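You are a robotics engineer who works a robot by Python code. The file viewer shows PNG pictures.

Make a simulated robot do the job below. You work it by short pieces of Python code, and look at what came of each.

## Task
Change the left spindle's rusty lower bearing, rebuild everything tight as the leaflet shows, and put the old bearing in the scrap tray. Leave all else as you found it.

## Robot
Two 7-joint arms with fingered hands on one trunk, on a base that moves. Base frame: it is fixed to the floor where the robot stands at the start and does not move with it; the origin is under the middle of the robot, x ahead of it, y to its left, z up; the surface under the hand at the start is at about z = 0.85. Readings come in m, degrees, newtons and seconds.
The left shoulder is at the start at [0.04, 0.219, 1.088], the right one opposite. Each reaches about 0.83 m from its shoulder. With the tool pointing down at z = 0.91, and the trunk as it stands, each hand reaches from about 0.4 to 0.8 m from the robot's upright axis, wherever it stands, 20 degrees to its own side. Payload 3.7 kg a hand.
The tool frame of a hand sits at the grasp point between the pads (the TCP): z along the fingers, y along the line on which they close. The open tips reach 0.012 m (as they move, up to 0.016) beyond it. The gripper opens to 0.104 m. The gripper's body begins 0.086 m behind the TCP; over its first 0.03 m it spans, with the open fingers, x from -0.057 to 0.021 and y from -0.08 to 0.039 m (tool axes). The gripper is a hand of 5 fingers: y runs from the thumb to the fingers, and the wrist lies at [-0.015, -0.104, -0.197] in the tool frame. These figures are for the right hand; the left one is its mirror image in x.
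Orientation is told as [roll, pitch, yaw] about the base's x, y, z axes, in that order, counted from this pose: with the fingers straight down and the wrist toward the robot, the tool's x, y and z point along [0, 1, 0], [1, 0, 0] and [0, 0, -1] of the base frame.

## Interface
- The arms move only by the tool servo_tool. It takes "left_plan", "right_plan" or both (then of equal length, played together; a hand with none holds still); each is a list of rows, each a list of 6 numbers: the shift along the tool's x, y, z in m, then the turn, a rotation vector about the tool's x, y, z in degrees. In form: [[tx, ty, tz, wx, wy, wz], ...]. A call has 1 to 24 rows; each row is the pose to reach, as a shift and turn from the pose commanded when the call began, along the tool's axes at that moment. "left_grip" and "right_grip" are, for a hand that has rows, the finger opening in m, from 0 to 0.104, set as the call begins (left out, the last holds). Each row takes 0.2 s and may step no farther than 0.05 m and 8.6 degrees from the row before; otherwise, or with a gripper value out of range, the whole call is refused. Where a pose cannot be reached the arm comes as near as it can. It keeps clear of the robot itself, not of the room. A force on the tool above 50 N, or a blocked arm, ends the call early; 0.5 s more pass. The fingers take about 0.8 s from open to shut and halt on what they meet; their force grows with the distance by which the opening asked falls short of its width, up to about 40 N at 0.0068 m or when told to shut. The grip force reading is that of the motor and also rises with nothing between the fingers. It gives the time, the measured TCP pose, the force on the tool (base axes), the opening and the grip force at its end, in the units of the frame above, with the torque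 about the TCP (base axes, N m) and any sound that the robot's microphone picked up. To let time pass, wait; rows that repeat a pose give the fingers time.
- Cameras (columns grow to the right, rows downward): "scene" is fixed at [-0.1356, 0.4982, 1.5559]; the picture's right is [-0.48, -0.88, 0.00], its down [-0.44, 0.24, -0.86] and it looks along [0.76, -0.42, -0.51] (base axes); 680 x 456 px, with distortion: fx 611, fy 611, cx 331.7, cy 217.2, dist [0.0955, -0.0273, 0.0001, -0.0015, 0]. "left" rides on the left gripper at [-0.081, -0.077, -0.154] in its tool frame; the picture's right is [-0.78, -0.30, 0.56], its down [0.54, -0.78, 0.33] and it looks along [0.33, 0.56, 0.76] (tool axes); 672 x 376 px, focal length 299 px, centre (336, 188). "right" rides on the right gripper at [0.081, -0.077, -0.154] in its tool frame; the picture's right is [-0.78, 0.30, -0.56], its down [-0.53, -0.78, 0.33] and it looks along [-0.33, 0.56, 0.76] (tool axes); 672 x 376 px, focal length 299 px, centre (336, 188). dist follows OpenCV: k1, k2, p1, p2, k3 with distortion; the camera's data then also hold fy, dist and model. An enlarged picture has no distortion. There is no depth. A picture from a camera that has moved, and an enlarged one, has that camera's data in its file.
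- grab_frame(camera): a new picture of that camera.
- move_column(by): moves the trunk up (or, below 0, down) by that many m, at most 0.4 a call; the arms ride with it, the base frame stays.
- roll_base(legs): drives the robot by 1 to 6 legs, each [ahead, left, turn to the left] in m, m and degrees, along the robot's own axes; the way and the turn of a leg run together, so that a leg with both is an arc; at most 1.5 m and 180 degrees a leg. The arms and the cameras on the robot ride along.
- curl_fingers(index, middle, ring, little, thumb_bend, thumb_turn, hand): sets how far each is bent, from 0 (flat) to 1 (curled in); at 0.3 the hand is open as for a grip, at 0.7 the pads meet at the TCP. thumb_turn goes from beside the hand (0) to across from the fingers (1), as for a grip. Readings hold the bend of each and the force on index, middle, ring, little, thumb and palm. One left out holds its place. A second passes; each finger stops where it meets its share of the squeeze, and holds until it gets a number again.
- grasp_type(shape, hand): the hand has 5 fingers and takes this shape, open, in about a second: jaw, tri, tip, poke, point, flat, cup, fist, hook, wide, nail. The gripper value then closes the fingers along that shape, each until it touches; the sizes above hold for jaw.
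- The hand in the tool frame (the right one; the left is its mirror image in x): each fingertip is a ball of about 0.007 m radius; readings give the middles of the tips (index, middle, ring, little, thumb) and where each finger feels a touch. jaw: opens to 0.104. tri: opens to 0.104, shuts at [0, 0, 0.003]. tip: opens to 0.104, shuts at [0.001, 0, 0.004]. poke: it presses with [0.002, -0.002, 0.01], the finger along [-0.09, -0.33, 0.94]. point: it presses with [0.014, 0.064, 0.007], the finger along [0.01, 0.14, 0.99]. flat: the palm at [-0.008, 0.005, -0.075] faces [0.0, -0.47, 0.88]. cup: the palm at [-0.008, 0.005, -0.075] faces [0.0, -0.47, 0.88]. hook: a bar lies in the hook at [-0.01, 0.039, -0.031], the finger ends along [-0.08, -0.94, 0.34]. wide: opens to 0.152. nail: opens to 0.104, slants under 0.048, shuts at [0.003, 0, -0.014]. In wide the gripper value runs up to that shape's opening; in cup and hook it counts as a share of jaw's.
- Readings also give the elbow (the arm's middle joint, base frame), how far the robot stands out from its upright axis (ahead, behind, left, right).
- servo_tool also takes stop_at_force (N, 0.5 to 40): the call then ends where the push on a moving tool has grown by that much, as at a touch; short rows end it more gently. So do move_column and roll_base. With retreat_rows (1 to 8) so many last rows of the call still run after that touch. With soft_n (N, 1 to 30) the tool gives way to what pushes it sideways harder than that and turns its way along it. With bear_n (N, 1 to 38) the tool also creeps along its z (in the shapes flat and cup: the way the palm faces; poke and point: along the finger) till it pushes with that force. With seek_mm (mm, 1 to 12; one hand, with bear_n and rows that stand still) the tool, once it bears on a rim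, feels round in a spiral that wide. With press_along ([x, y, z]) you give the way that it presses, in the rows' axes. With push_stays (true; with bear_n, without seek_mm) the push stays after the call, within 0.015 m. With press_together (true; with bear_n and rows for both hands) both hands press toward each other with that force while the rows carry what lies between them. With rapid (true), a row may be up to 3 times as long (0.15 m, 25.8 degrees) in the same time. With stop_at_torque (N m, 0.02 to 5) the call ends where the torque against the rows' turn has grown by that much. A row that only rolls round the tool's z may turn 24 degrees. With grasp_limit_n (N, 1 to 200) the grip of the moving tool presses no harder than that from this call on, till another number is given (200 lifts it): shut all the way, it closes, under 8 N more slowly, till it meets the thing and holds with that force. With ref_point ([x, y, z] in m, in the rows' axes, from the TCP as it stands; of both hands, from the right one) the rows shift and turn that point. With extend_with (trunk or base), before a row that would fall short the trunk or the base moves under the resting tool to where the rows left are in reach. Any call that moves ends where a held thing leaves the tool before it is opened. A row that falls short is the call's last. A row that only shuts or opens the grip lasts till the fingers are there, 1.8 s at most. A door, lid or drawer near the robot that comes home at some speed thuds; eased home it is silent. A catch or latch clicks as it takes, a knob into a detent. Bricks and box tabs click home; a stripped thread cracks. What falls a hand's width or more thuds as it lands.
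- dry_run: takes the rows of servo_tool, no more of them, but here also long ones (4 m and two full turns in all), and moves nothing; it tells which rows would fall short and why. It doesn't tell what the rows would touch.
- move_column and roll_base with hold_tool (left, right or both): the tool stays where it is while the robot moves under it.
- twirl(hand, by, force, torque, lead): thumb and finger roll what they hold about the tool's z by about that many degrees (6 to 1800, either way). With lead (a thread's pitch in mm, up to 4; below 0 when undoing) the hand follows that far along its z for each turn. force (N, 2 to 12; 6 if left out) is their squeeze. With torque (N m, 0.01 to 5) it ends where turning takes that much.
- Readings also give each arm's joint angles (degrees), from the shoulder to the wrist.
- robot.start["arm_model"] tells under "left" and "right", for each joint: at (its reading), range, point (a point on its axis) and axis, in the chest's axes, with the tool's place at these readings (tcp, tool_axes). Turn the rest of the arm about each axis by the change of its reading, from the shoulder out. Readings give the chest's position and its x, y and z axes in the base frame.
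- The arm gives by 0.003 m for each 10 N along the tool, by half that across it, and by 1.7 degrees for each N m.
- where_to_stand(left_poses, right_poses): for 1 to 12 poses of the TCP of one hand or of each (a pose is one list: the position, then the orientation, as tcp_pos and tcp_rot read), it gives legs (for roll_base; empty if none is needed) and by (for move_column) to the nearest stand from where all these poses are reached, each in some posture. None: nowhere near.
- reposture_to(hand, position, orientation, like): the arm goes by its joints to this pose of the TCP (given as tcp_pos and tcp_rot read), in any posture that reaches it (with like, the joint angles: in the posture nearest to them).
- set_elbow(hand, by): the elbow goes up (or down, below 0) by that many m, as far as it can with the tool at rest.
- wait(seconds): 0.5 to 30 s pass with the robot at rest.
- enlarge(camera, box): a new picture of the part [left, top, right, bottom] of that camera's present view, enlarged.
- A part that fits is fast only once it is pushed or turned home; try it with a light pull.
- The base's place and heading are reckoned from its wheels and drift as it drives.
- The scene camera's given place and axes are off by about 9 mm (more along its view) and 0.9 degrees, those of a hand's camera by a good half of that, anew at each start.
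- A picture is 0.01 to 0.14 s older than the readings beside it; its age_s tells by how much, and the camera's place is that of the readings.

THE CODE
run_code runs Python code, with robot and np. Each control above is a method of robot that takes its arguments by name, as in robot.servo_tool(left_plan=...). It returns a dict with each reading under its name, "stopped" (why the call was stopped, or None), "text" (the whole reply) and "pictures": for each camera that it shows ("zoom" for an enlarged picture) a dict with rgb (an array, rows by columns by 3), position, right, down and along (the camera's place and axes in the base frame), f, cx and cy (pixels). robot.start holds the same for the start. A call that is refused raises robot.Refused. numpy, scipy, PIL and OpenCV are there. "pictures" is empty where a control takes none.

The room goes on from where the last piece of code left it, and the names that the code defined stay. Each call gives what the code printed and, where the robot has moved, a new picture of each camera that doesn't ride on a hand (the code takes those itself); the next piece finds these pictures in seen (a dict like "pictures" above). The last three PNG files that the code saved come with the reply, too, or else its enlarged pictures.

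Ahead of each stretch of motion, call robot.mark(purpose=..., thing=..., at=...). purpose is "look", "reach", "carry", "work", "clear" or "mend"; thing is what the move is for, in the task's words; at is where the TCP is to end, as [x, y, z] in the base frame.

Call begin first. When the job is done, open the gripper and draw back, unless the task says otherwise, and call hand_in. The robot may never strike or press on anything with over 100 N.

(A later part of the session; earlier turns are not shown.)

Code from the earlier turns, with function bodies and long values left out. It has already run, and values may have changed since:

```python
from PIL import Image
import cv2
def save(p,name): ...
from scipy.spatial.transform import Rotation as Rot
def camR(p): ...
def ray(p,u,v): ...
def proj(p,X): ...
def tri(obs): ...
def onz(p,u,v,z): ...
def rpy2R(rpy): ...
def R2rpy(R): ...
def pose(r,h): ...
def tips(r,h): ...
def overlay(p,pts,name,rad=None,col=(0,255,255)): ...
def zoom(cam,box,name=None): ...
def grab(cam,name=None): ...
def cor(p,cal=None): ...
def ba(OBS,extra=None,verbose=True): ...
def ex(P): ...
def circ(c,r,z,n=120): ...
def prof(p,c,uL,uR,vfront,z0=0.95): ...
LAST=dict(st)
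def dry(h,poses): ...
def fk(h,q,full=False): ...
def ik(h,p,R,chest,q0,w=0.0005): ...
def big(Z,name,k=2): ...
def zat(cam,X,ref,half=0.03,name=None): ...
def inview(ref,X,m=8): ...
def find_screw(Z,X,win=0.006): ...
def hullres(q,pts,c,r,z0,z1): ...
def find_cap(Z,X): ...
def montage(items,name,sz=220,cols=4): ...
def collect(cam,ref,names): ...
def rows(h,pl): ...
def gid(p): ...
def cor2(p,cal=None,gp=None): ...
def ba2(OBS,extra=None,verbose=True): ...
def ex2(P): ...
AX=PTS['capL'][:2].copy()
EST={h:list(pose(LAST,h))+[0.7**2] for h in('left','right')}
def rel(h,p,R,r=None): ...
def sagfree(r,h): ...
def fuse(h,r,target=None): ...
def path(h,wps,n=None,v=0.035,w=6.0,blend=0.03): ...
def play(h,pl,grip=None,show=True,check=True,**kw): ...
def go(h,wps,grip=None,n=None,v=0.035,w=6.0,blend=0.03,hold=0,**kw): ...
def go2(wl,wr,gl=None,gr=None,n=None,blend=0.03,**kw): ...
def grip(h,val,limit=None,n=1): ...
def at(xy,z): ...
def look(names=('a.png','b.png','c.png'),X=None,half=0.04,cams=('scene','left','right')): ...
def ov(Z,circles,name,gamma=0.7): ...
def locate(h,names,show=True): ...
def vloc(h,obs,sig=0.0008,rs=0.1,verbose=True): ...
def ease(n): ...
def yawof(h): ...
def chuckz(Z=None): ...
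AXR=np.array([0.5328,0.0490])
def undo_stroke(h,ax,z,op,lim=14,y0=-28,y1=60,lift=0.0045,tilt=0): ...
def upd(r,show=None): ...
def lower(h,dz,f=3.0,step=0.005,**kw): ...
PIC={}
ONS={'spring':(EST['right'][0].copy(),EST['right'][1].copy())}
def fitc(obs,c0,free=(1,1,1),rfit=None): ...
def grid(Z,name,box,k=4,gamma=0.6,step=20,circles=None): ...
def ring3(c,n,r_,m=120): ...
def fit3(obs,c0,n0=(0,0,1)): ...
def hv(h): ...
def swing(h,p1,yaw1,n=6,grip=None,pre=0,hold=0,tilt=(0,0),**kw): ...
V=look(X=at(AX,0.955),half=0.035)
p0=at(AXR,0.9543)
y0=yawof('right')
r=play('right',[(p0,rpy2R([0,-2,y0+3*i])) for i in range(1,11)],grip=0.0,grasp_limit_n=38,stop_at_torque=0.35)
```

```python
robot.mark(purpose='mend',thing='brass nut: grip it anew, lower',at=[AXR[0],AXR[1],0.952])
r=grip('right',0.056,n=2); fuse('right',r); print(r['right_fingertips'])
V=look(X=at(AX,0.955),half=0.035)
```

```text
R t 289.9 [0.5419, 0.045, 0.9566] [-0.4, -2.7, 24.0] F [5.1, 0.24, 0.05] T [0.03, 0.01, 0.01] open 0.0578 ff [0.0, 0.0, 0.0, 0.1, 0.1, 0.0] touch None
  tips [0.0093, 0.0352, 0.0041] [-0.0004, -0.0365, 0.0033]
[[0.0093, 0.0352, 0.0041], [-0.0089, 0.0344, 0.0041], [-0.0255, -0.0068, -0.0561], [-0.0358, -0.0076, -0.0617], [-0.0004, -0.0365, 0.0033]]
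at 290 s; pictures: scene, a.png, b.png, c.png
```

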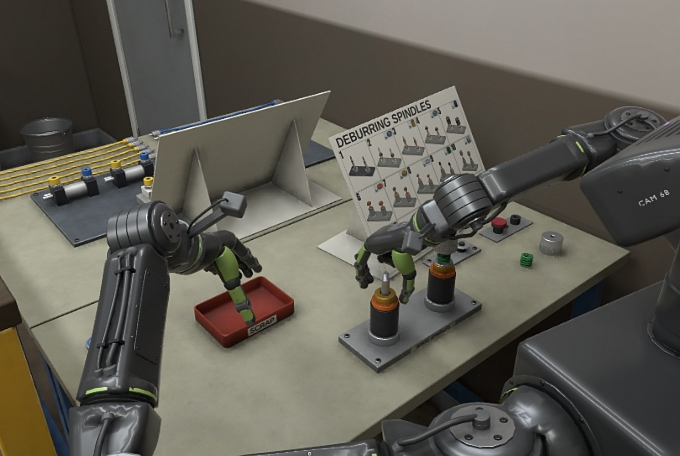

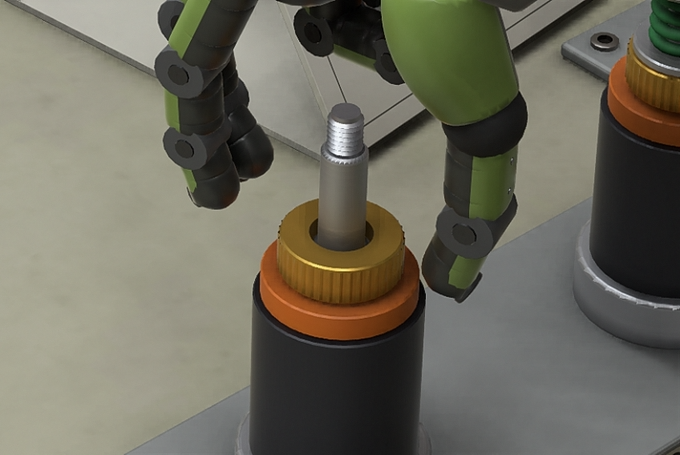

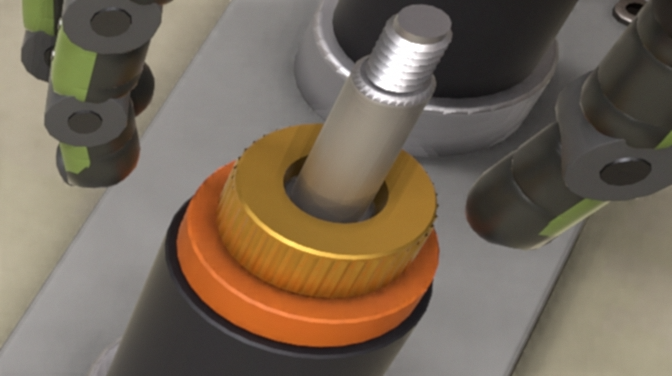

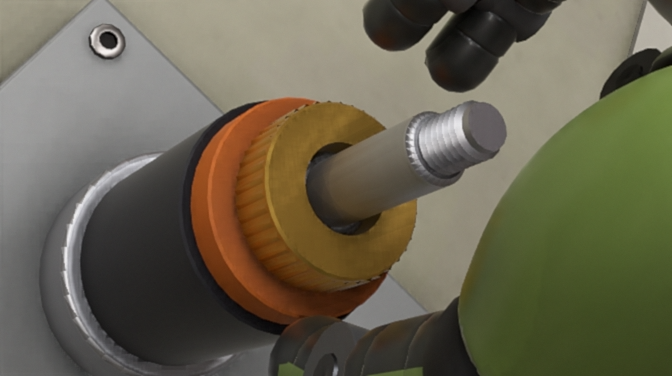

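```python
def unwrap(Z,c,z,rs,na=720):
    q=cor2(Z); g=cv2.cvtColor(np.asarray(Z['rgb']).astype(np.uint8),cv2.COLOR_RGB2GRAY).astype(np.float32); t=np.arange(na)*2*np.pi/na; out=[]
    for r_,zz in zip(rs,np.broadcast_to(z,len(rs))):
        uv=proj(q,np.c_[c[0]+r_*np.cos(t),c[1]+r_*np.sin(t),np.full(na,zz)]).astype(np.float32); out.append(cv2.remap(g,uv[None,:,0],uv[None,:,1],cv2.INTER_CUBIC)[0])
    return np.array(out)
A,B=PIC['nut_tight_l'],V['left']
cA=onz(cor2(A),343,186,0.9535); cB=onz(cor2(B),337,189,0.9535)
ims=[]
for Z,c in((A,cA),(B,cB)):
    U=np.r_[unwrap(Z,c,0.9535,np.linspace(0.0095,0.0165,50)),unwrap(Z,c,np.linspace(0.9525,0.943,40),np.full(40,0.0175))]
    H=U-cv2.GaussianBlur(U,(0,0),6); ims.append(np.clip(128+H*10,0,255))
Image.fromarray(cv2.resize(np.vstack(ims)[:,60:420].astype(np.uint8),None,fx=3,fy=3,interpolation=cv2.INTER_CUBIC)).save('a.png')
```

```text
at 290 s; pictures: a.png
```

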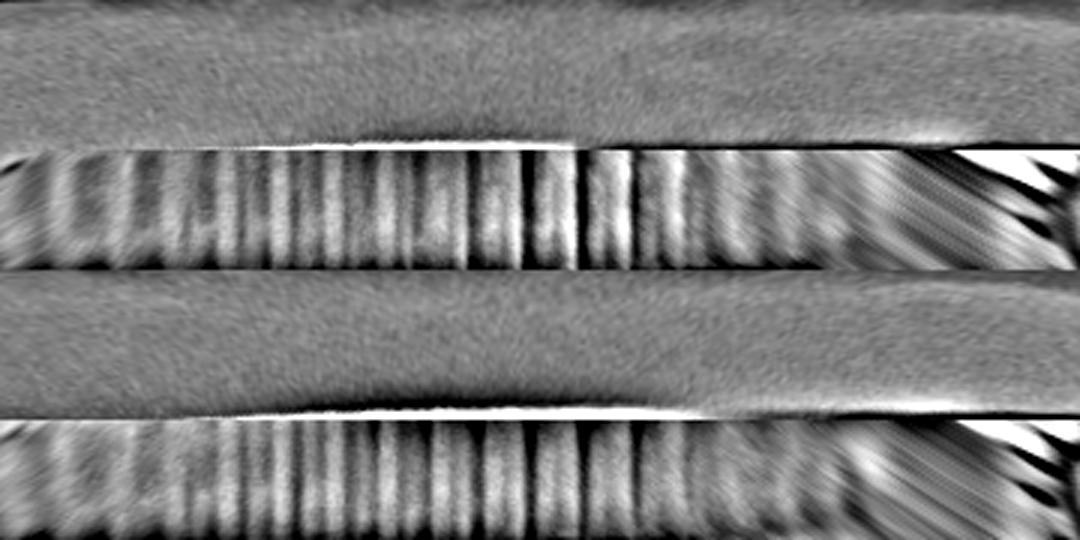

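```python
r=swing('right',at(AXR,0.9525),-15,n=5,grip=0.05,tilt=(0,-4),hold=1)
ref,ob,it=locate('right',['sFL','sNL'])
V=look(X=at(AX,0.955),half=0.035); print(tips(LAST,'right')[[0,1,4]])
```

```text
Traceback (most recent call last):
  File "code69", line 2, in <module>
    r=swing('right',at(AXR,0.9525),-15,n=5,grip=0.05,tilt=(0,-4),hold=1)
  File "code63", line 6, in swing
    return play(h,pl,grip,**kw)
  File "code21", line 47, in play
    r=upd(robot.servo_tool(**a,**kw),h if show else None)
          ~~~~~~~~~~~~~~~~^^^^^^^^^^
Refused: row 2 steps farther than a row can; nothing moved
at 290 s; pictures: scene
```

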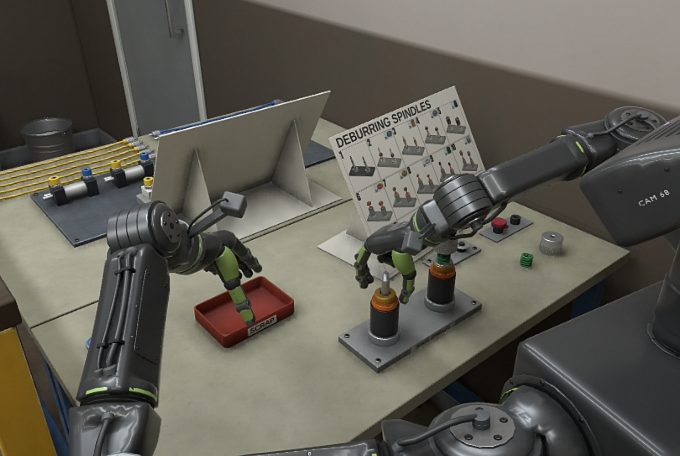

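```python
r=swing('right',at(AXR,0.9525),-10,n=6,grip=0.05,tilt=(0,-4))
ref,ob,it=locate('right',['sFL','sNL'])
V=look(X=at(AX,0.955),half=0.035); print(tips(LAST,'right')[[0,1,4]])
```

```text
R t 291.4 [0.5242, 0.0525, 0.9507] [0.0, -3.2, -9.3] F [0.3, -0.7, 0.1] T [-0.02, 0.0, 0.0] open 0.0498 ff [0.1, 0.5, 0.0, 0.0, 0.1, 0.1] touch [None, [-0.0071, 0.0292, 0.0097], None, None, None]
note: off target by [-8.6  3.5 -1.8]
[[0.5577 0.055  0.9485]
 [0.5546 0.0382 0.9482]
 [0.4918 0.0571 0.9467]]
at 291 s; pictures: scene, a.png, b.png, c.png
```

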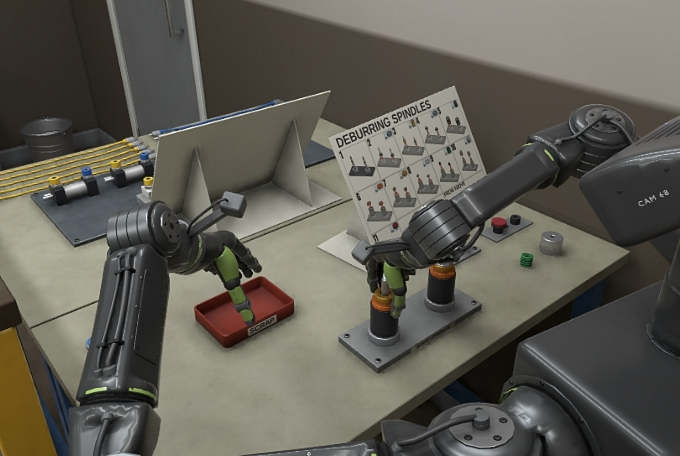

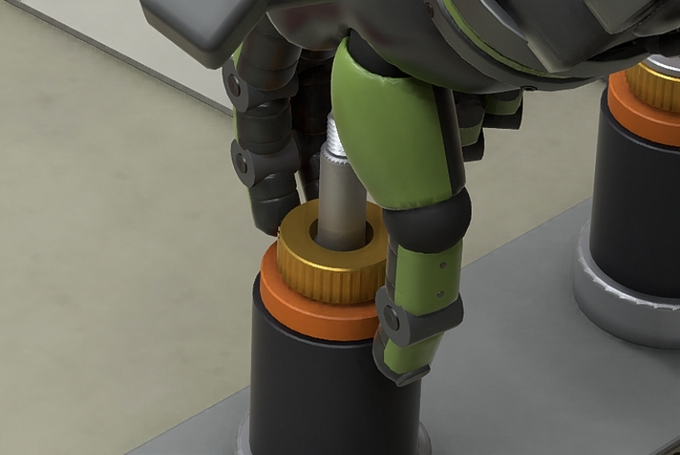

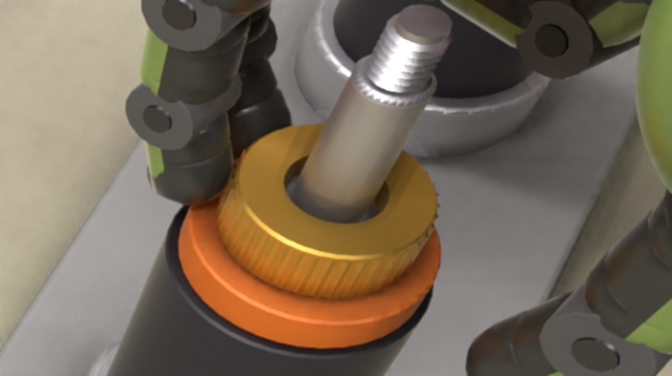

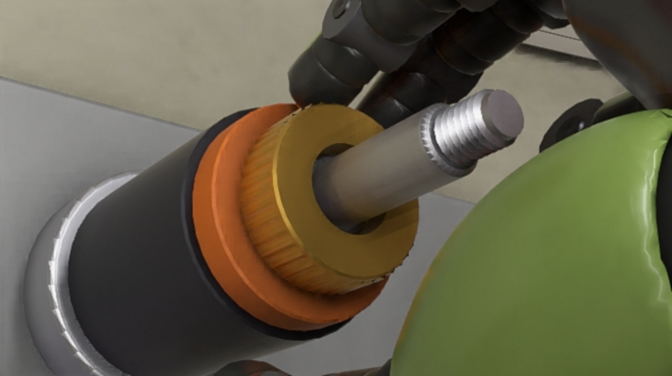

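```python
def fuse(h,r,target=None):
    pm,Rm=sagfree(r,h)
    if target is None: EST[h]=[pm,Rm,0.9**2]; return
    F=np.linalg.norm(r.get(h+'_mean force') or r[h+'_wrist_force'])
    if np.linalg.norm(pm-target[0])>0.004: print('note: off target by',np.round((pm-target[0])*1000,1),'F',round(F,1))
    if F>2.5: EST[h]=[target[0].copy(),target[1].copy(),EST[h][2]]; return
    var=EST[h][2]+0.1**2; k=var/(var+0.9**2)
    EST[h]=[target[0]+k*(pm-target[0]),Rot.from_rotvec(k*Rot.from_matrix(Rm@target[1].T).as_rotvec()).as_matrix()@target[1],max((1-k)*var,0.25**2)]
EST['right'][2]=0.9**2
r=swing('right',at(AXR,0.9525),-12,n=3,tilt=(0,-4),hold=1)
V=look(X=at(AX,0.955),half=0.035); print(tips(LAST,'right')[[0,1,4]])
```

```text
R t 292.4 [0.5321, 0.0488, 0.9508] [-0.1, -4.0, -12.3] F [0.1, 0.1, -0.3] T [0.03, 0.01, 0.0] open 0.0497 ff [0.0, 0.1, 0.0, 0.0, 0.0, 0.0] touch None
[[0.5657 0.0495 0.9491]
 [0.5617 0.0329 0.9488]
 [0.5    0.0551 0.9463]]
at 292 s; pictures: scene, a.png, b.png, c.png
```

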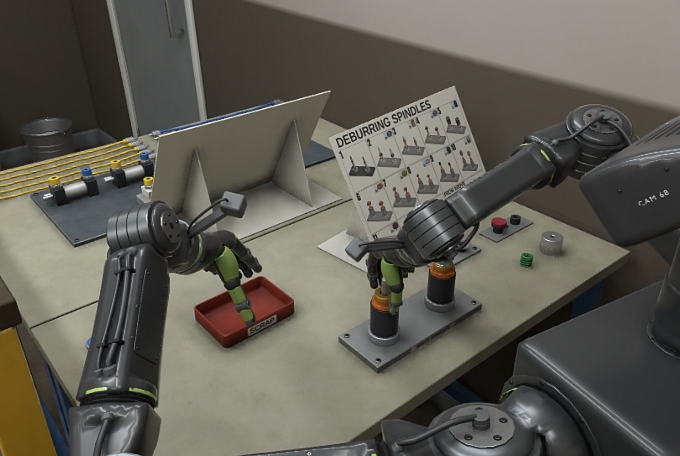

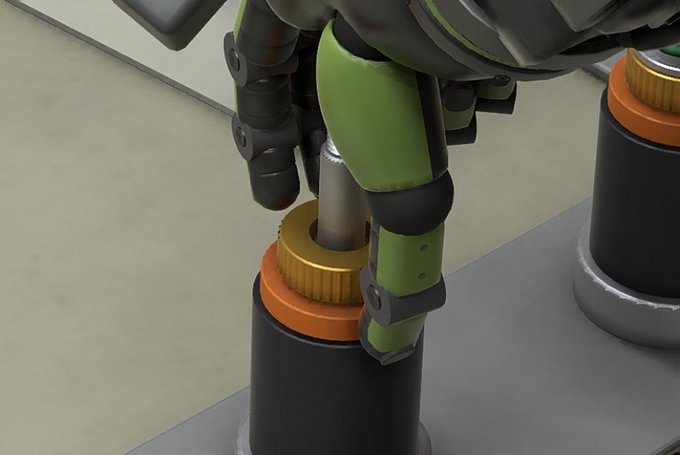

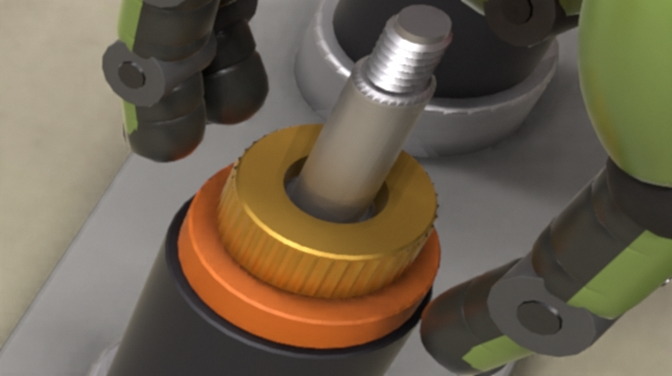

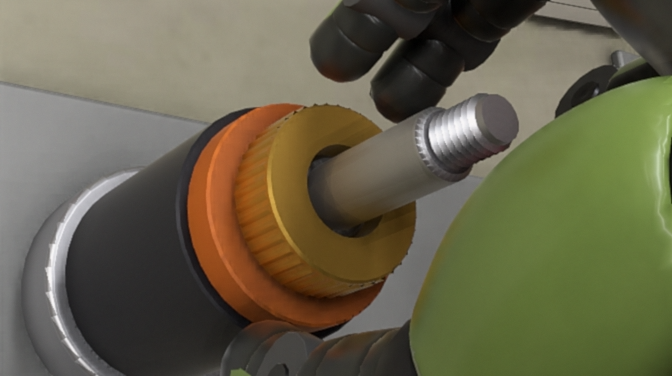

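```python
p0,Rc=EST['right'][0].copy(),EST['right'][1]
r=play('right',[(p0+[0,0,0.0015],Rc)],show=False)
r=grip('right',0.0,limit=200,n=3); print(r['right_fingertips'],r['right_grasp_force'])
V=look(X=at(AX,0.955),half=0.035,cams=('scene','left'))
```

```text
R t 295.2 [0.5307, 0.0508, 0.9528] [-0.1, -3.9, -11.7] F [-0.21, 0.53, 0.13] T [0.0, 0.03, 0.13] open 0.0203 ff [20.6, 20.6, 0.1, 0.1, 38.5, 0.0] touch [[0.0075, 0.0161, 0.0027], [-0.0104, 0.015, 0.0028], None, None, [-0.0026, -0.0151, 0.003]]
  tips [0.0101, 0.0189, 0.0032] [-0.002, -0.0196, 0.0039]
[[0.0101, 0.0189, 0.0032], [-0.0109, 0.0199, 0.004], [-0.0253, -0.0054, -0.0644], [-0.0356, -0.0069, -0.0694], [-0.002, -0.0196, 0.0039]] 39.7
at 295 s; pictures: scene, a.png, b.png
```

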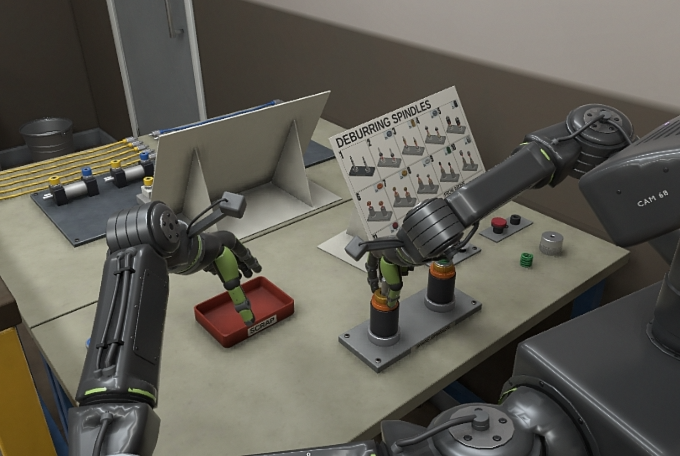

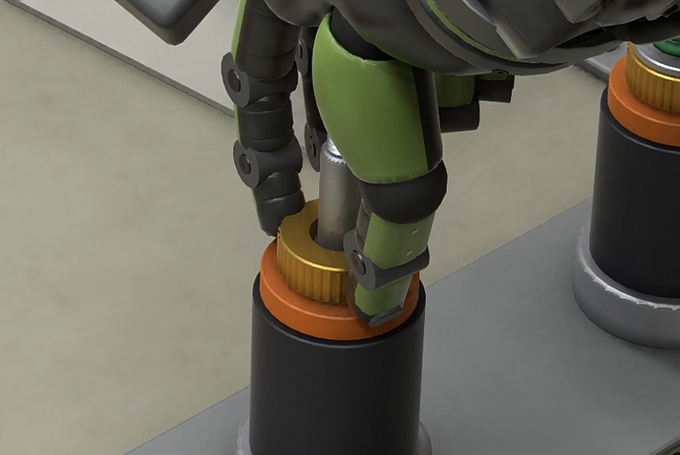

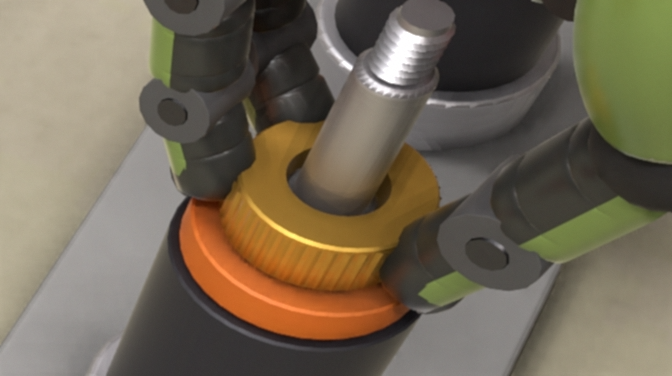

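```python
robot.mark(purpose='work',thing='brass nut: unscrew it',at=[AXR[0],AXR[1],0.96])
p0=EST['right'][0].copy(); y0=yawof('right'); EST0=[p0.copy()]
r=play('right',[(p0,rpy2R([0,-4,y0+4*i])) for i in range(1,5)]); print(r['right_fingertips'],EST['right'][0])
```

```text
R t 296.5 [0.5314, 0.0471, 0.9519] [-0.2, -3.9, 3.8] F [-0.7, -2.3, 1.1] T [-0.05, 0.03, -0.07] open 0.0203 ff [16.8, 19.2, 0.1, 0.1, 29.8, 0.1] touch [[0.0075, 0.0168, 0.0047], [-0.0078, 0.0143, 0.0038], None, None, [0.0049, -0.0148, 0.0017]]
[[0.0091, 0.0213, 0.0043], [-0.0102, 0.0167, 0.0032], [-0.0245, -0.0044, -0.066], [-0.0376, -0.0052, -0.0705], [0.0051, -0.0185, 0.0027]] [0.5321 0.0489 0.953 ]
at 297 s; pictures: scene
```

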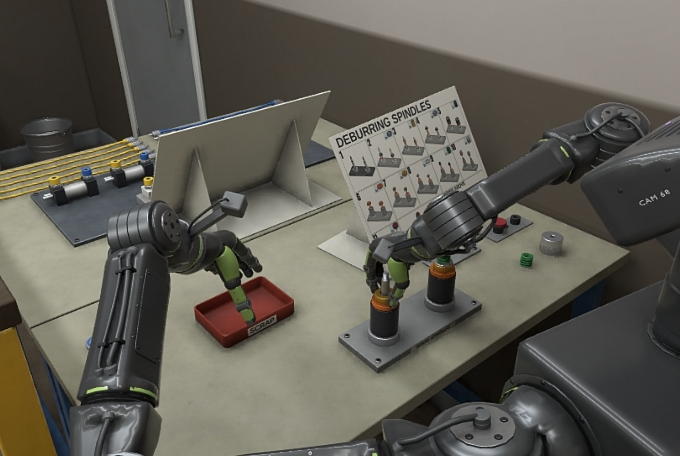

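```python
def nutpic():
    ref=grab('left'); return zat('left',at(AX,0.955),ref,0.035)
def topcenter(Z,ref=None):
    # place of the shaft tip by template, to line the pictures up
    ref=ref or PIC['nut_tight_l']; g=lambda Z:cv2.cvtColor(np.asarray(Z['rgb']).astype(np.uint8),cv2.COLOR_RGB2GRAY).astype(np.float32)
    T=g(ref)[290:350,230:400]; m=cv2.matchTemplate(g(Z)[260:376,200:430],T,cv2.TM_CCOEFF_NORMED); _,mx,_,(u,v)=cv2.minMaxLoc(m); return u-30,v-30,mx
B=nutpic(); du,dv,mx=topcenter(B); print(du,dv,mx); save(B,'b.png')
ims=[]
for Z,c in((A,cA),(B,onz(cor2(B),343+du,186+dv,0.9535))):
    U=np.r_[unwrap(Z,c,0.9535,np.linspace(0.0095,0.0185,30)),unwrap(Z,c,np.linspace(0.9525,0.943,40),np.full(40,0.0175))]
    H=U-cv2.GaussianBlur(U,(0,0),6); ims.append(np.clip(128+H*10,0,255))
Image.fromarray(cv2.resize(np.vstack(ims)[:,60:420].astype(np.uint8),None,fx=3,fy=3,interpolation=cv2.INTER_CUBIC)).save('a.png')
```

```text
-1 1 0.9564859867095947
at 297 s; pictures: b.png, a.png
```

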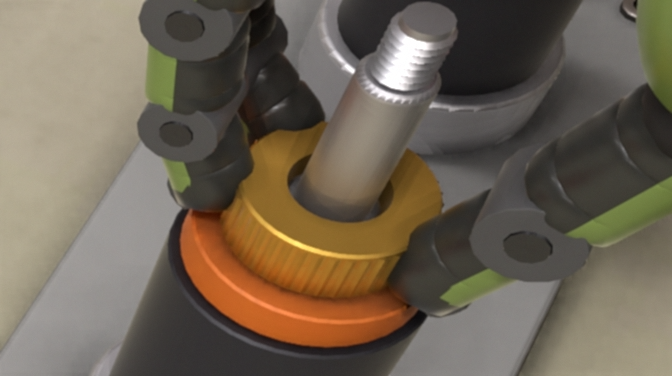

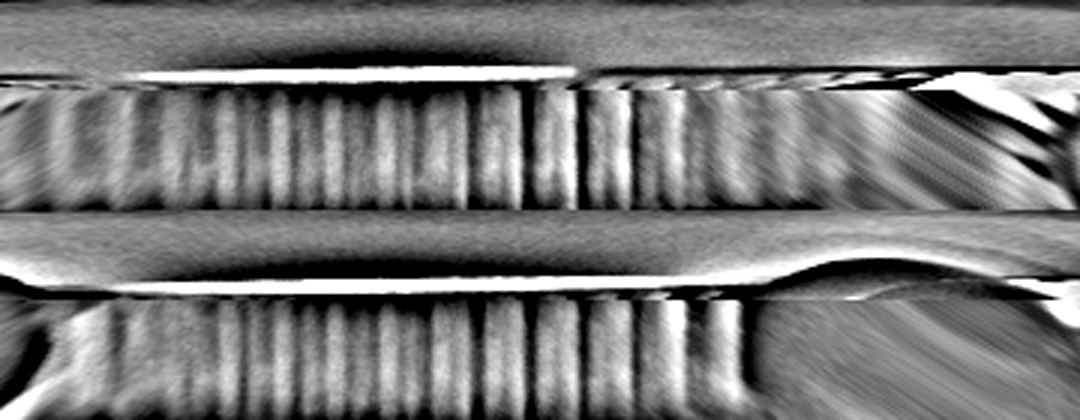

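```python
p0=EST['right'][0].copy(); y0=yawof('right')
r=play('right',[(p0,rpy2R([0,-4,y0+3.5*i])) for i in range(1,4)]); print(r['right_fingertips'],EST['right'][0],r['right_grasp_force'])
def nutcmp():
    B=nutpic(); du,dv,mx=topcenter(B); print(du,dv,mx); save(B,'b.png'); ims=[]
    for Z,c in((A,cA),(B,onz(cor2(B),343+du,186+dv,0.9535))):
        U=np.r_[unwrap(Z,c,0.9535,np.linspace(0.0095,0.0185,30)),unwrap(Z,c,np.linspace(0.9525,0.943,40),np.full(40,0.0175))]
        H=U-cv2.GaussianBlur(U,(0,0),6); ims.append(np.clip(128+H*10,0,255))
    Image.fromarray(cv2.resize(np.vstack(ims)[:,60:420].astype(np.uint8),None,fx=3,fy=3,interpolation=cv2.INTER_CUBIC)).save('a.png')
nutcmp()
```

```text
R t 297.7 [0.5324, 0.0471, 0.9509] [0.1, -3.6, 13.9] F [-0.4, -3.7, 0.3] T [-0.01, 0.17, -0.39] open 0.0213 ff [24.2, 44.5, 0.1, 0.0, 49.7, 0.0] touch [[0.0036, 0.0181, 0.0026], [-0.0061, 0.0138, 0.0053], None, None, [0.0062, -0.0159, 0.0021]]
[[0.0036, 0.0207, 0.0039], [-0.0093, 0.016, 0.0037], [-0.0245, -0.0044, -0.066], [-0.0376, -0.0052, -0.0705], [0.0084, -0.0187, 0.0017]] [0.5321 0.0489 0.953 ] 40.1
-2 2 0.950912594795227
at 298 s; pictures: scene, b.png, a.png
```

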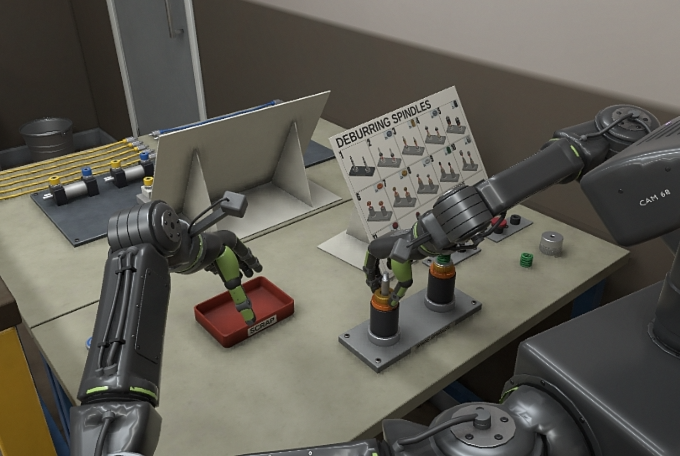

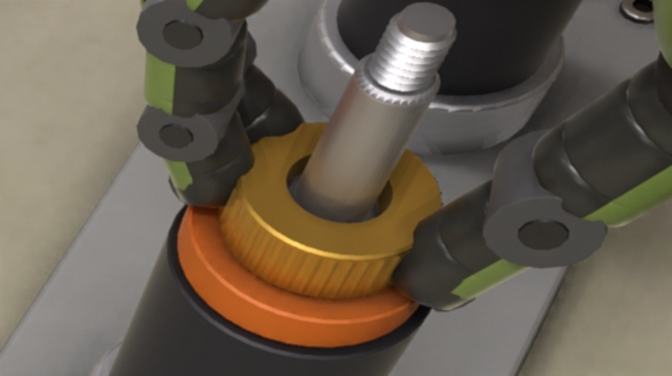

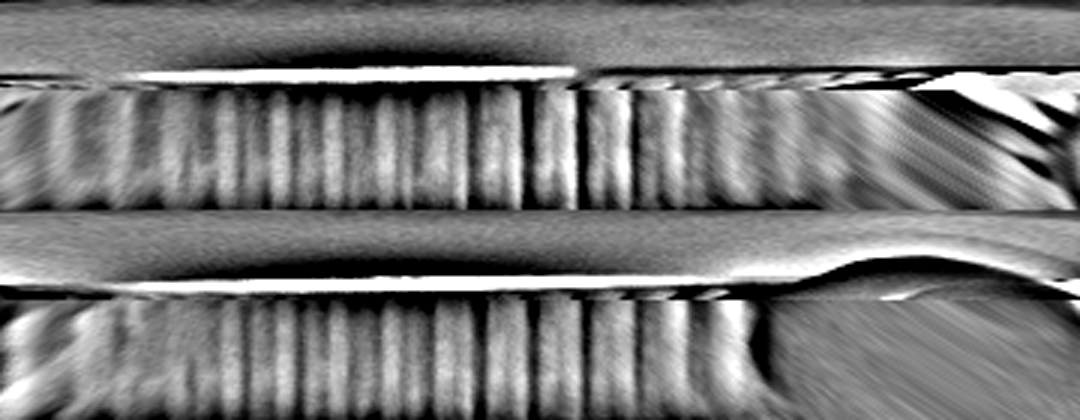

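```python
p0=EST['right'][0].copy(); y0=yawof('right')
r=play('right',[(p0,rpy2R([0,-4,y0+2.7*i])) for i in range(1,4)]); print(r['right_fingertips'],EST['right'][0],r['right_grasp_force'])
nutcmp()
```

```text
R t 298.9 [0.531, 0.0518, 0.9523] [-0.1, -3.8, 22.6] F [-0.2, 5.5, 0.0] T [0.04, -0.09, -0.06] open 0.0213 ff [20.3, 26.3, 0.0, 0.0, 37.4, 0.0] touch [[0.0022, 0.0156, 0.0031], [-0.0066, 0.0165, 0.0053], None, None, [-0.0069, -0.015, 0.0017]]
[[0.0058, 0.02, 0.0033], [-0.0086, 0.02, 0.0037], [-0.0245, -0.0044, -0.066], [-0.0376, -0.0052, -0.0705], [-0.0088, -0.0186, 0.0014]] [0.5321 0.0489 0.953 ] 39.9
-6 -2 0.8983039259910583
at 299 s; pictures: scene, b.png, a.png
```

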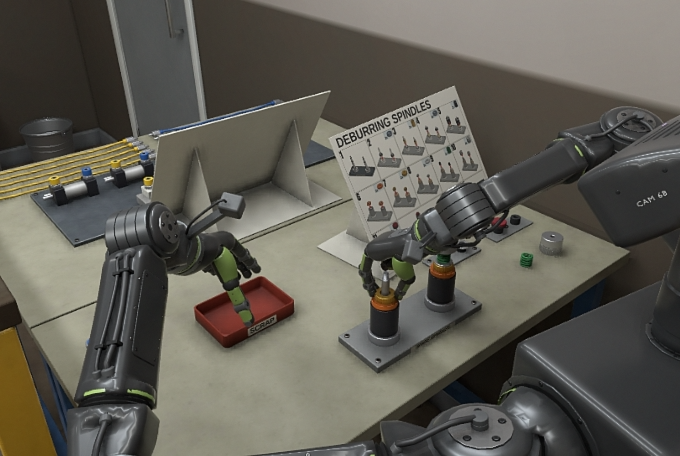

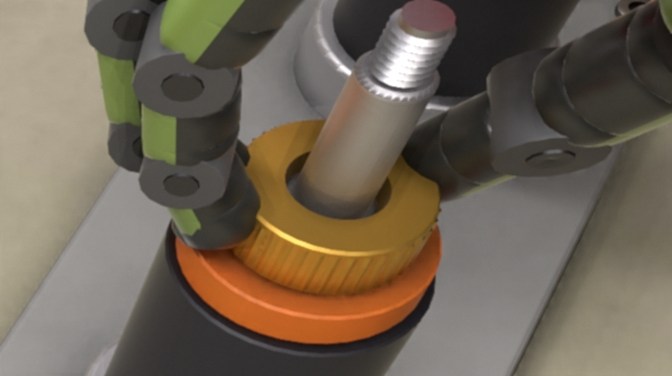

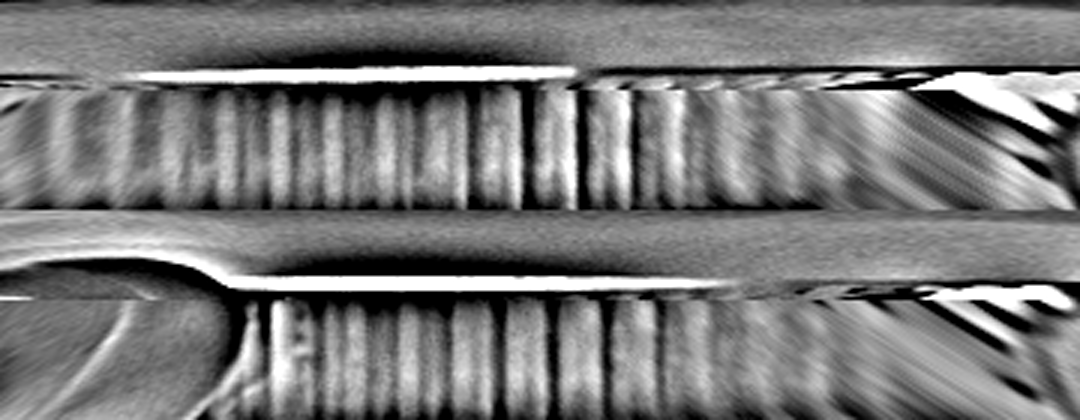

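```python
def gray(Z): return cv2.cvtColor(np.asarray(Z['rgb']).astype(np.uint8),cv2.COLOR_RGB2GRAY).astype(np.float32)
def undo_stroke(h,ax,z,op,lim=14,y0=-28,y1=60,lift=0.0045,n0=6):
    r=swing(h,at(ax,z),y0,n=n0,grip=op,pre=1,show=False)
    r=swing(h,at(ax,z+lift),y1,n=8,grip=0.0,pre=1,grasp_limit_n=lim,show=False)
    tc=r.get(h+'_touch')
    print('t',r['time_s'],r[h+'_tcp_pos'],'F',r[h+'_wrist_force'],'T',r[h+'_torque'],'open',r[h+'_opening'],'touch',tc and (tc[0],tc[1],tc[4]))
    return r
# first return stroke also takes the lean out of the hand
r=swing('right',at(AXR,0.9538),-28,n=8,grip=0.048,pre=1)
r=swing('right',at(AXR,0.9538+0.003),60,n=8,grip=0.0,pre=1,grasp_limit_n=12)
N0=zat('scene',at(AX,0.955),grab('scene'),0.035,'a.png'); Z=zat('left',at(AX,0.955),grab('left'),0.035,'b.png')
```

```text
R t 303.1 [0.5316, 0.0479, 0.9533] [0.0, 0.0, -28.0] F [0.8, 0.1, 0.0] T [0.01, 0.02, 0.0] open 0.0481 ff [0.0, 0.0, 0.1, 0.1, 0.1, 0.1] touch None
R t 305.9 [0.5321, 0.0481, 0.9553] [0.0, 0.3, 60.0] F [-1.5, -1.8, -4.3] T [-0.01, -0.02, -0.05] open 0.026 ff [5.0, 4.0, 0.0, 0.1, 10.8, 0.0] touch [[0.0074, 0.0156, 0.0039], [-0.0056, 0.0159, 0.004], None, None, [0.0, -0.016, 0.0034]]
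at 306 s; pictures: scene, a.png, b.png
```

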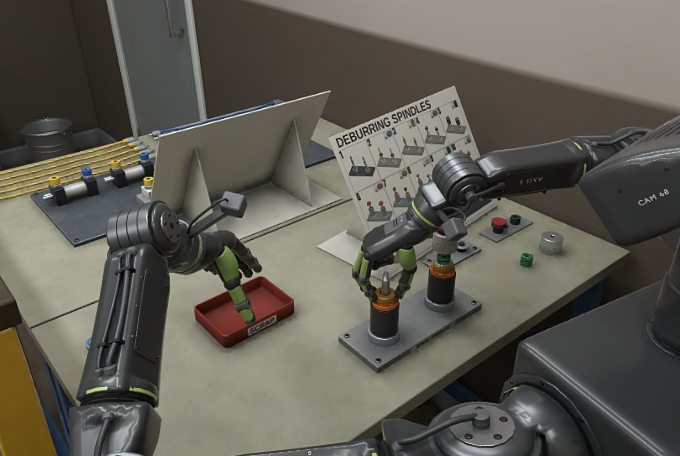

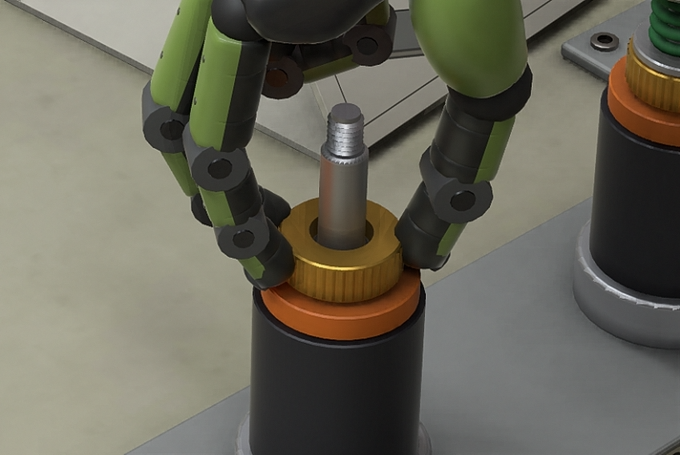

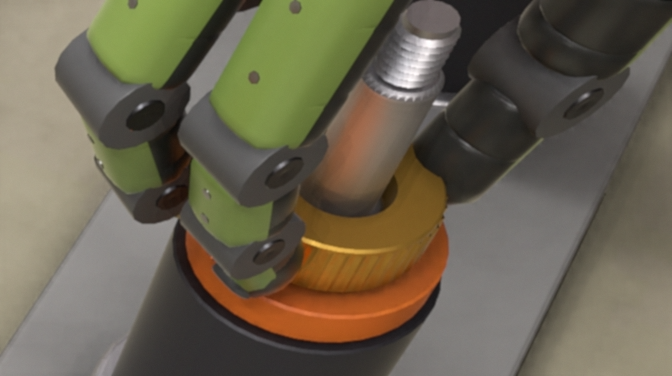

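```python
def nutz(name=None):
    Z=zat('scene',at(AX,0.955),grab('scene'),0.035,name); im=np.asarray(Z['rgb']).astype(np.float32)
    y=(im[...,0]+im[...,1]-1.2*im[...,2])[:,332:352].mean(1); y=y-cv2.GaussianBlur(y[:,None],(0,0),4)[:,0]
    v=205+np.argmax(y[205:280]); w=np.clip(y[v-2:v+3],0,None); vv=(w*np.arange(v-2,v+3)).sum()/w.sum()
    q=cor2(Z); s=proj(q,at(AX,0.953))[0,1]-proj(q,at(AX,0.954))[0,1]
    return vv,s
v_now,sN=nutz(); print(v_now,sN)
im=np.asarray(PIC['nut_tight_s']['rgb']).astype(np.float32)
NV0=v_now+0.57*sN*1.0   # about 138 degrees undone so far
rise=0.57
for k in range(8):
    r=undo_stroke('right',AXR,0.9535+rise*0.001,0.046,lim=12,lift=0.003)
    v,_=nutz(); new=(NV0-v)/sN; print('  rise',round(new,2))
    if new-rise>1.2 or new-rise<0.1: break
    rise=new
nutz('a.png')
```

```text
268.0713759657153 2.9198862581321237
t 312.1 [0.5323, 0.0492, 0.9565] F [1.9, -1.9, -2.7] T [0.02, 0.02, -0.06] open 0.0259 touch ([0.0078, 0.0144, 0.004], [-0.0064, 0.0155, 0.0041], [-0.0001, -0.0174, 0.003])
  rise 0.81
t 317.7 [0.5322, 0.0489, 0.9554] F [0.3, 2.0, -4.3] T [0.04, -0.04, -0.05] open 0.0252 touch ([0.0076, 0.0155, 0.0053], [-0.0069, 0.0159, 0.0041], [0.0005, -0.0163, 0.0032])
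  rise 1.04
t 324.1 [0.5339, 0.0486, 0.9554] F [2.8, 0.2, -3.6] T [0.05, -0.04, -0.05] open 0.0251 touch ([0.008, 0.0148, 0.0055], [-0.0063, 0.0147, 0.0039], [0.0, -0.017, 0.0027])
  rise 1.29
t 330.4 [0.5324, 0.0495, 0.9561] F [0.4, 0.5, -3.6] T [-0.01, -0.01, -0.05] open 0.0255 touch ([0.006, 0.0165, 0.0044], [-0.0068, 0.0154, 0.004], [0.0009, -0.0177, 0.003])
  rise 1.53
t 336.8 [0.5332, 0.0491, 0.9561] F [-0.3, -0.5, -3.8] T [0.0, -0.02, -0.06] open 0.0262 touch ([0.0067, 0.015, 0.0043], [-0.0055, 0.0156, 0.0039], [0.0006, -0.0175, 0.0024])
  rise 1.74
t 342.8 [0.5336, 0.0486, 0.9558] F [-1.4, 0.4, -4.7] T [0.0, 0.0, -0.02] open 0.0253 touch ([0.0068, 0.0155, 0.0038], [-0.0076, 0.0149, 0.0041], [-0.0006, -0.0179, 0.0028])
  rise 1.96
t 348.5 [0.5337, 0.0502, 0.9558] F [-0.5, -0.7, -5.1] T [-0.05, 0.0, -0.04] open 0.0246 touch ([0.0076, 0.0151, 0.0035], [-0.0068, 0.0152, 0.0031], [0.0012, -0.0174, 0.0031])
  rise 2.22
t 354.7 [0.5338, 0.0485, 0.9564] F [-0.5, -2.6, -3.9] T [-0.03, 0.02, -0.03] open 0.0246 touch ([0.0063, 0.0164, 0.0041], [-0.0068, 0.0151, 0.0039], [0.0017, -0.0166, 0.003])
  rise 2.43
at 355 s; pictures: scene, a.png
```

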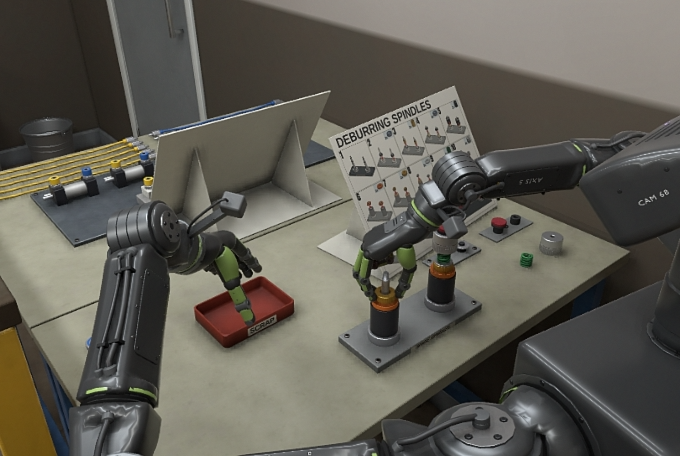

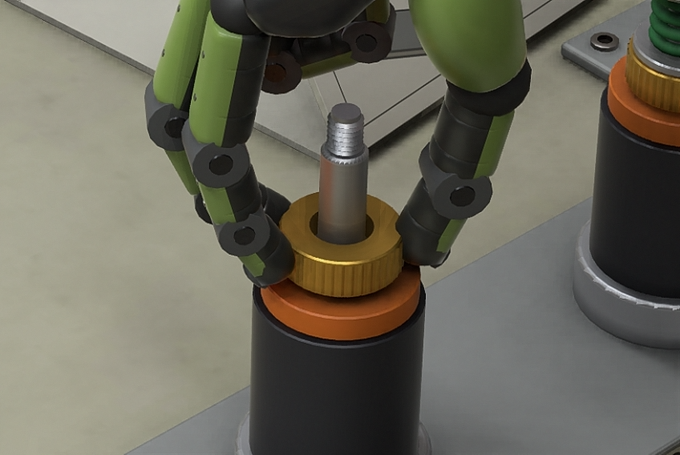

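```python
for k in range(10):
    r=undo_stroke('right',AXR,0.9535+rise*0.001,0.046,lim=12,lift=0.003)
    v,_=nutz(); new=(NV0-v)/sN; print('  rise',round(new,2))
    if new-rise>0.8 or new-rise<0.1: break
    rise=new
nutz('a.png')
```

```text
t 361.4 [0.5339, 0.0487, 0.9567] F [-0.3, -1.8, -3.4] T [-0.02, 0.0, -0.03] open 0.0256 touch ([0.006, 0.0149, 0.0037], [-0.0062, 0.0151, 0.0042], [0.001, -0.0174, 0.0032])
  rise 2.67
t 368.0 [0.5333, 0.0494, 0.9576] F [-0.8, -1.0, -3.8] T [0.0, 0.0, -0.07] open 0.0253 touch ([0.0069, 0.0144, 0.0041], [-0.0063, 0.0146, 0.0037], [0.0009, -0.0168, 0.0029])
  rise 2.93
t 374.0 [0.532, 0.0499, 0.9574] F [-0.9, -2.7, -4.1] T [0.0, 0.01, -0.02] open 0.0258 touch ([0.0068, 0.015, 0.0036], [-0.0076, 0.016, 0.0038], [-0.0007, -0.0163, 0.0037])
  rise 3.17
t 380.3 [0.5325, 0.0508, 0.9577] F [-2.3, -1.5, -3.2] T [0.01, -0.02, -0.02] open 0.0241 touch ([0.0078, 0.0147, 0.0039], [-0.0066, 0.0151, 0.0039], [-0.0004, -0.0167, 0.0031])
  rise 3.4
t 385.6 [0.5337, 0.0498, 0.9569] F [0.5, -1.4, -5.5] T [-0.02, 0.03, -0.04] open 0.0264 touch ([0.0068, 0.015, 0.0046], [-0.007, 0.0138, 0.0035], [0.0017, -0.0166, 0.0027])
  rise 3.65
t 392.2 [0.5319, 0.049, 0.9586] F [1.2, -2.3, -4.7] T [0.01, -0.01, -0.08] open 0.0252 touch ([0.0057, 0.0162, 0.0038], [-0.0071, 0.0148, 0.0041], [0.0002, -0.0173, 0.0036])
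  rise 3.87
t 398.8 [0.5314, 0.0499, 0.9592] F [0.3, 0.3, -3.3] T [0.0, 0.03, -0.05] open 0.0238 touch ([0.0067, 0.0147, 0.0051], [-0.0059, 0.0148, 0.0036], [0.0012, -0.017, 0.0032])
  rise 4.1
t 405.5 [0.5331, 0.0499, 0.9609] F [-0.1, -0.1, -0.4] T [-0.02, 0.03, 0.01] open 0.0258 touch ([0.0068, 0.0157, 0.0035], [-0.006, 0.0143, 0.0049], [0.0001, -0.0167, 0.0032])
  rise 6.66
at 406 s; pictures: scene, a.png
```

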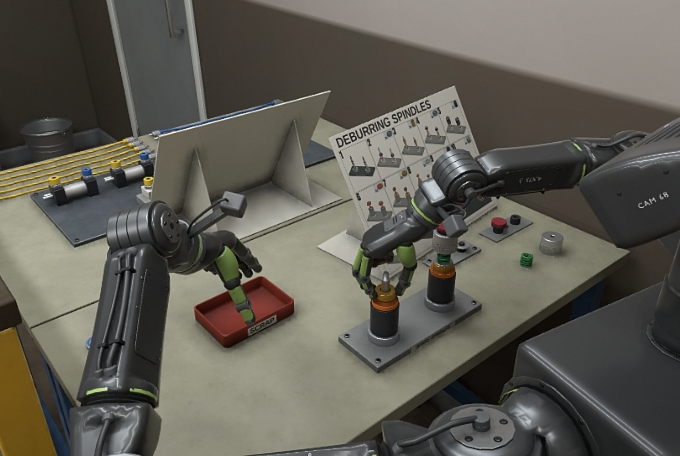

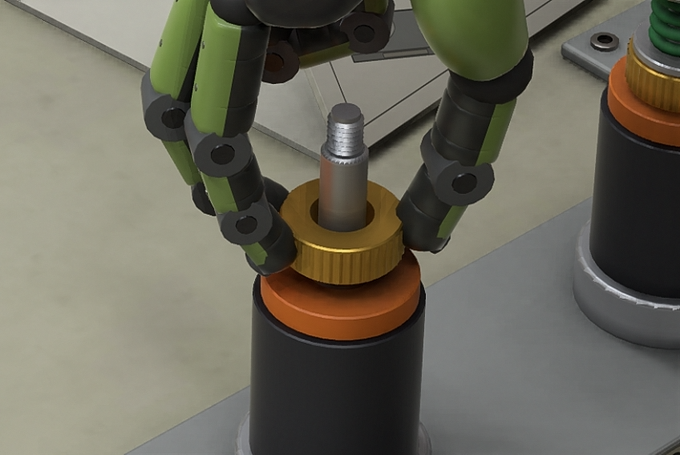

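```python
ONS['nut']=(EST['right'][0].copy(),EST['right'][1].copy(),6.66); PIC['nut_in_hand']=zat('right',at(AX,0.96),grab('right'),0.035)
NP=np.array([0.575,-0.25]); ON_=[0,0,12]
robot.mark(purpose='carry',thing='brass nut to the table',at=[NP[0],NP[1],0.863])
p0=EST['right'][0].copy()
r=go('right',[(at(p0,1.025),[0,0,57]),(at(p0,1.075),[0,0,50]),([0.555,-0.19,1.075],[0,0,25]),(at(NP,0.99),ON_),(at(NP,0.88),ON_)],blend=0.02,v=0.03)
r=lower('right',0.024,2.0,step=0.004)
V=look(X=at(NP,0.86),cams=('scene','right'),half=0.035)
Z=zat('left',at(AX,0.94),grab('left'),0.04,'c.png')
```

```text
R t 410.7 [0.575, -0.2501, 0.8784] [0.2, 0.0, 12.2] F [-0.1, -0.6, -1.5] T [0.0, 0.0, 0.02] open 0.0255 ff [5.7, 4.6, 0.1, 0.1, 9.8, 0.0] touch [[0.0072, 0.0137, 0.0039], [-0.007, 0.0149, 0.0042], None, None, [-0.0011, -0.0167, 0.0027]]
R t 412.4 [0.5758, -0.2503, 0.8624] [0.2, 0.0, 12.2] F [0.3, 0.0, 0.3] T [0.0, -0.05, 0.0] open 0.0254 ff [7.0, 4.7, 0.0, 0.0, 10.3, 0.0] touch [[0.0071, 0.0152, 0.0051], [-0.0071, 0.0149, 0.0042], None, None, [-0.0009, -0.0173, 0.0032]]
STOPPED: stopped in row 6 (right hand): the force on the tool changed by as much as was asked; the commanded pose now lies on the row's line, as far along as t
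at 412 s; pictures: scene, a.png, b.png, c.png
```

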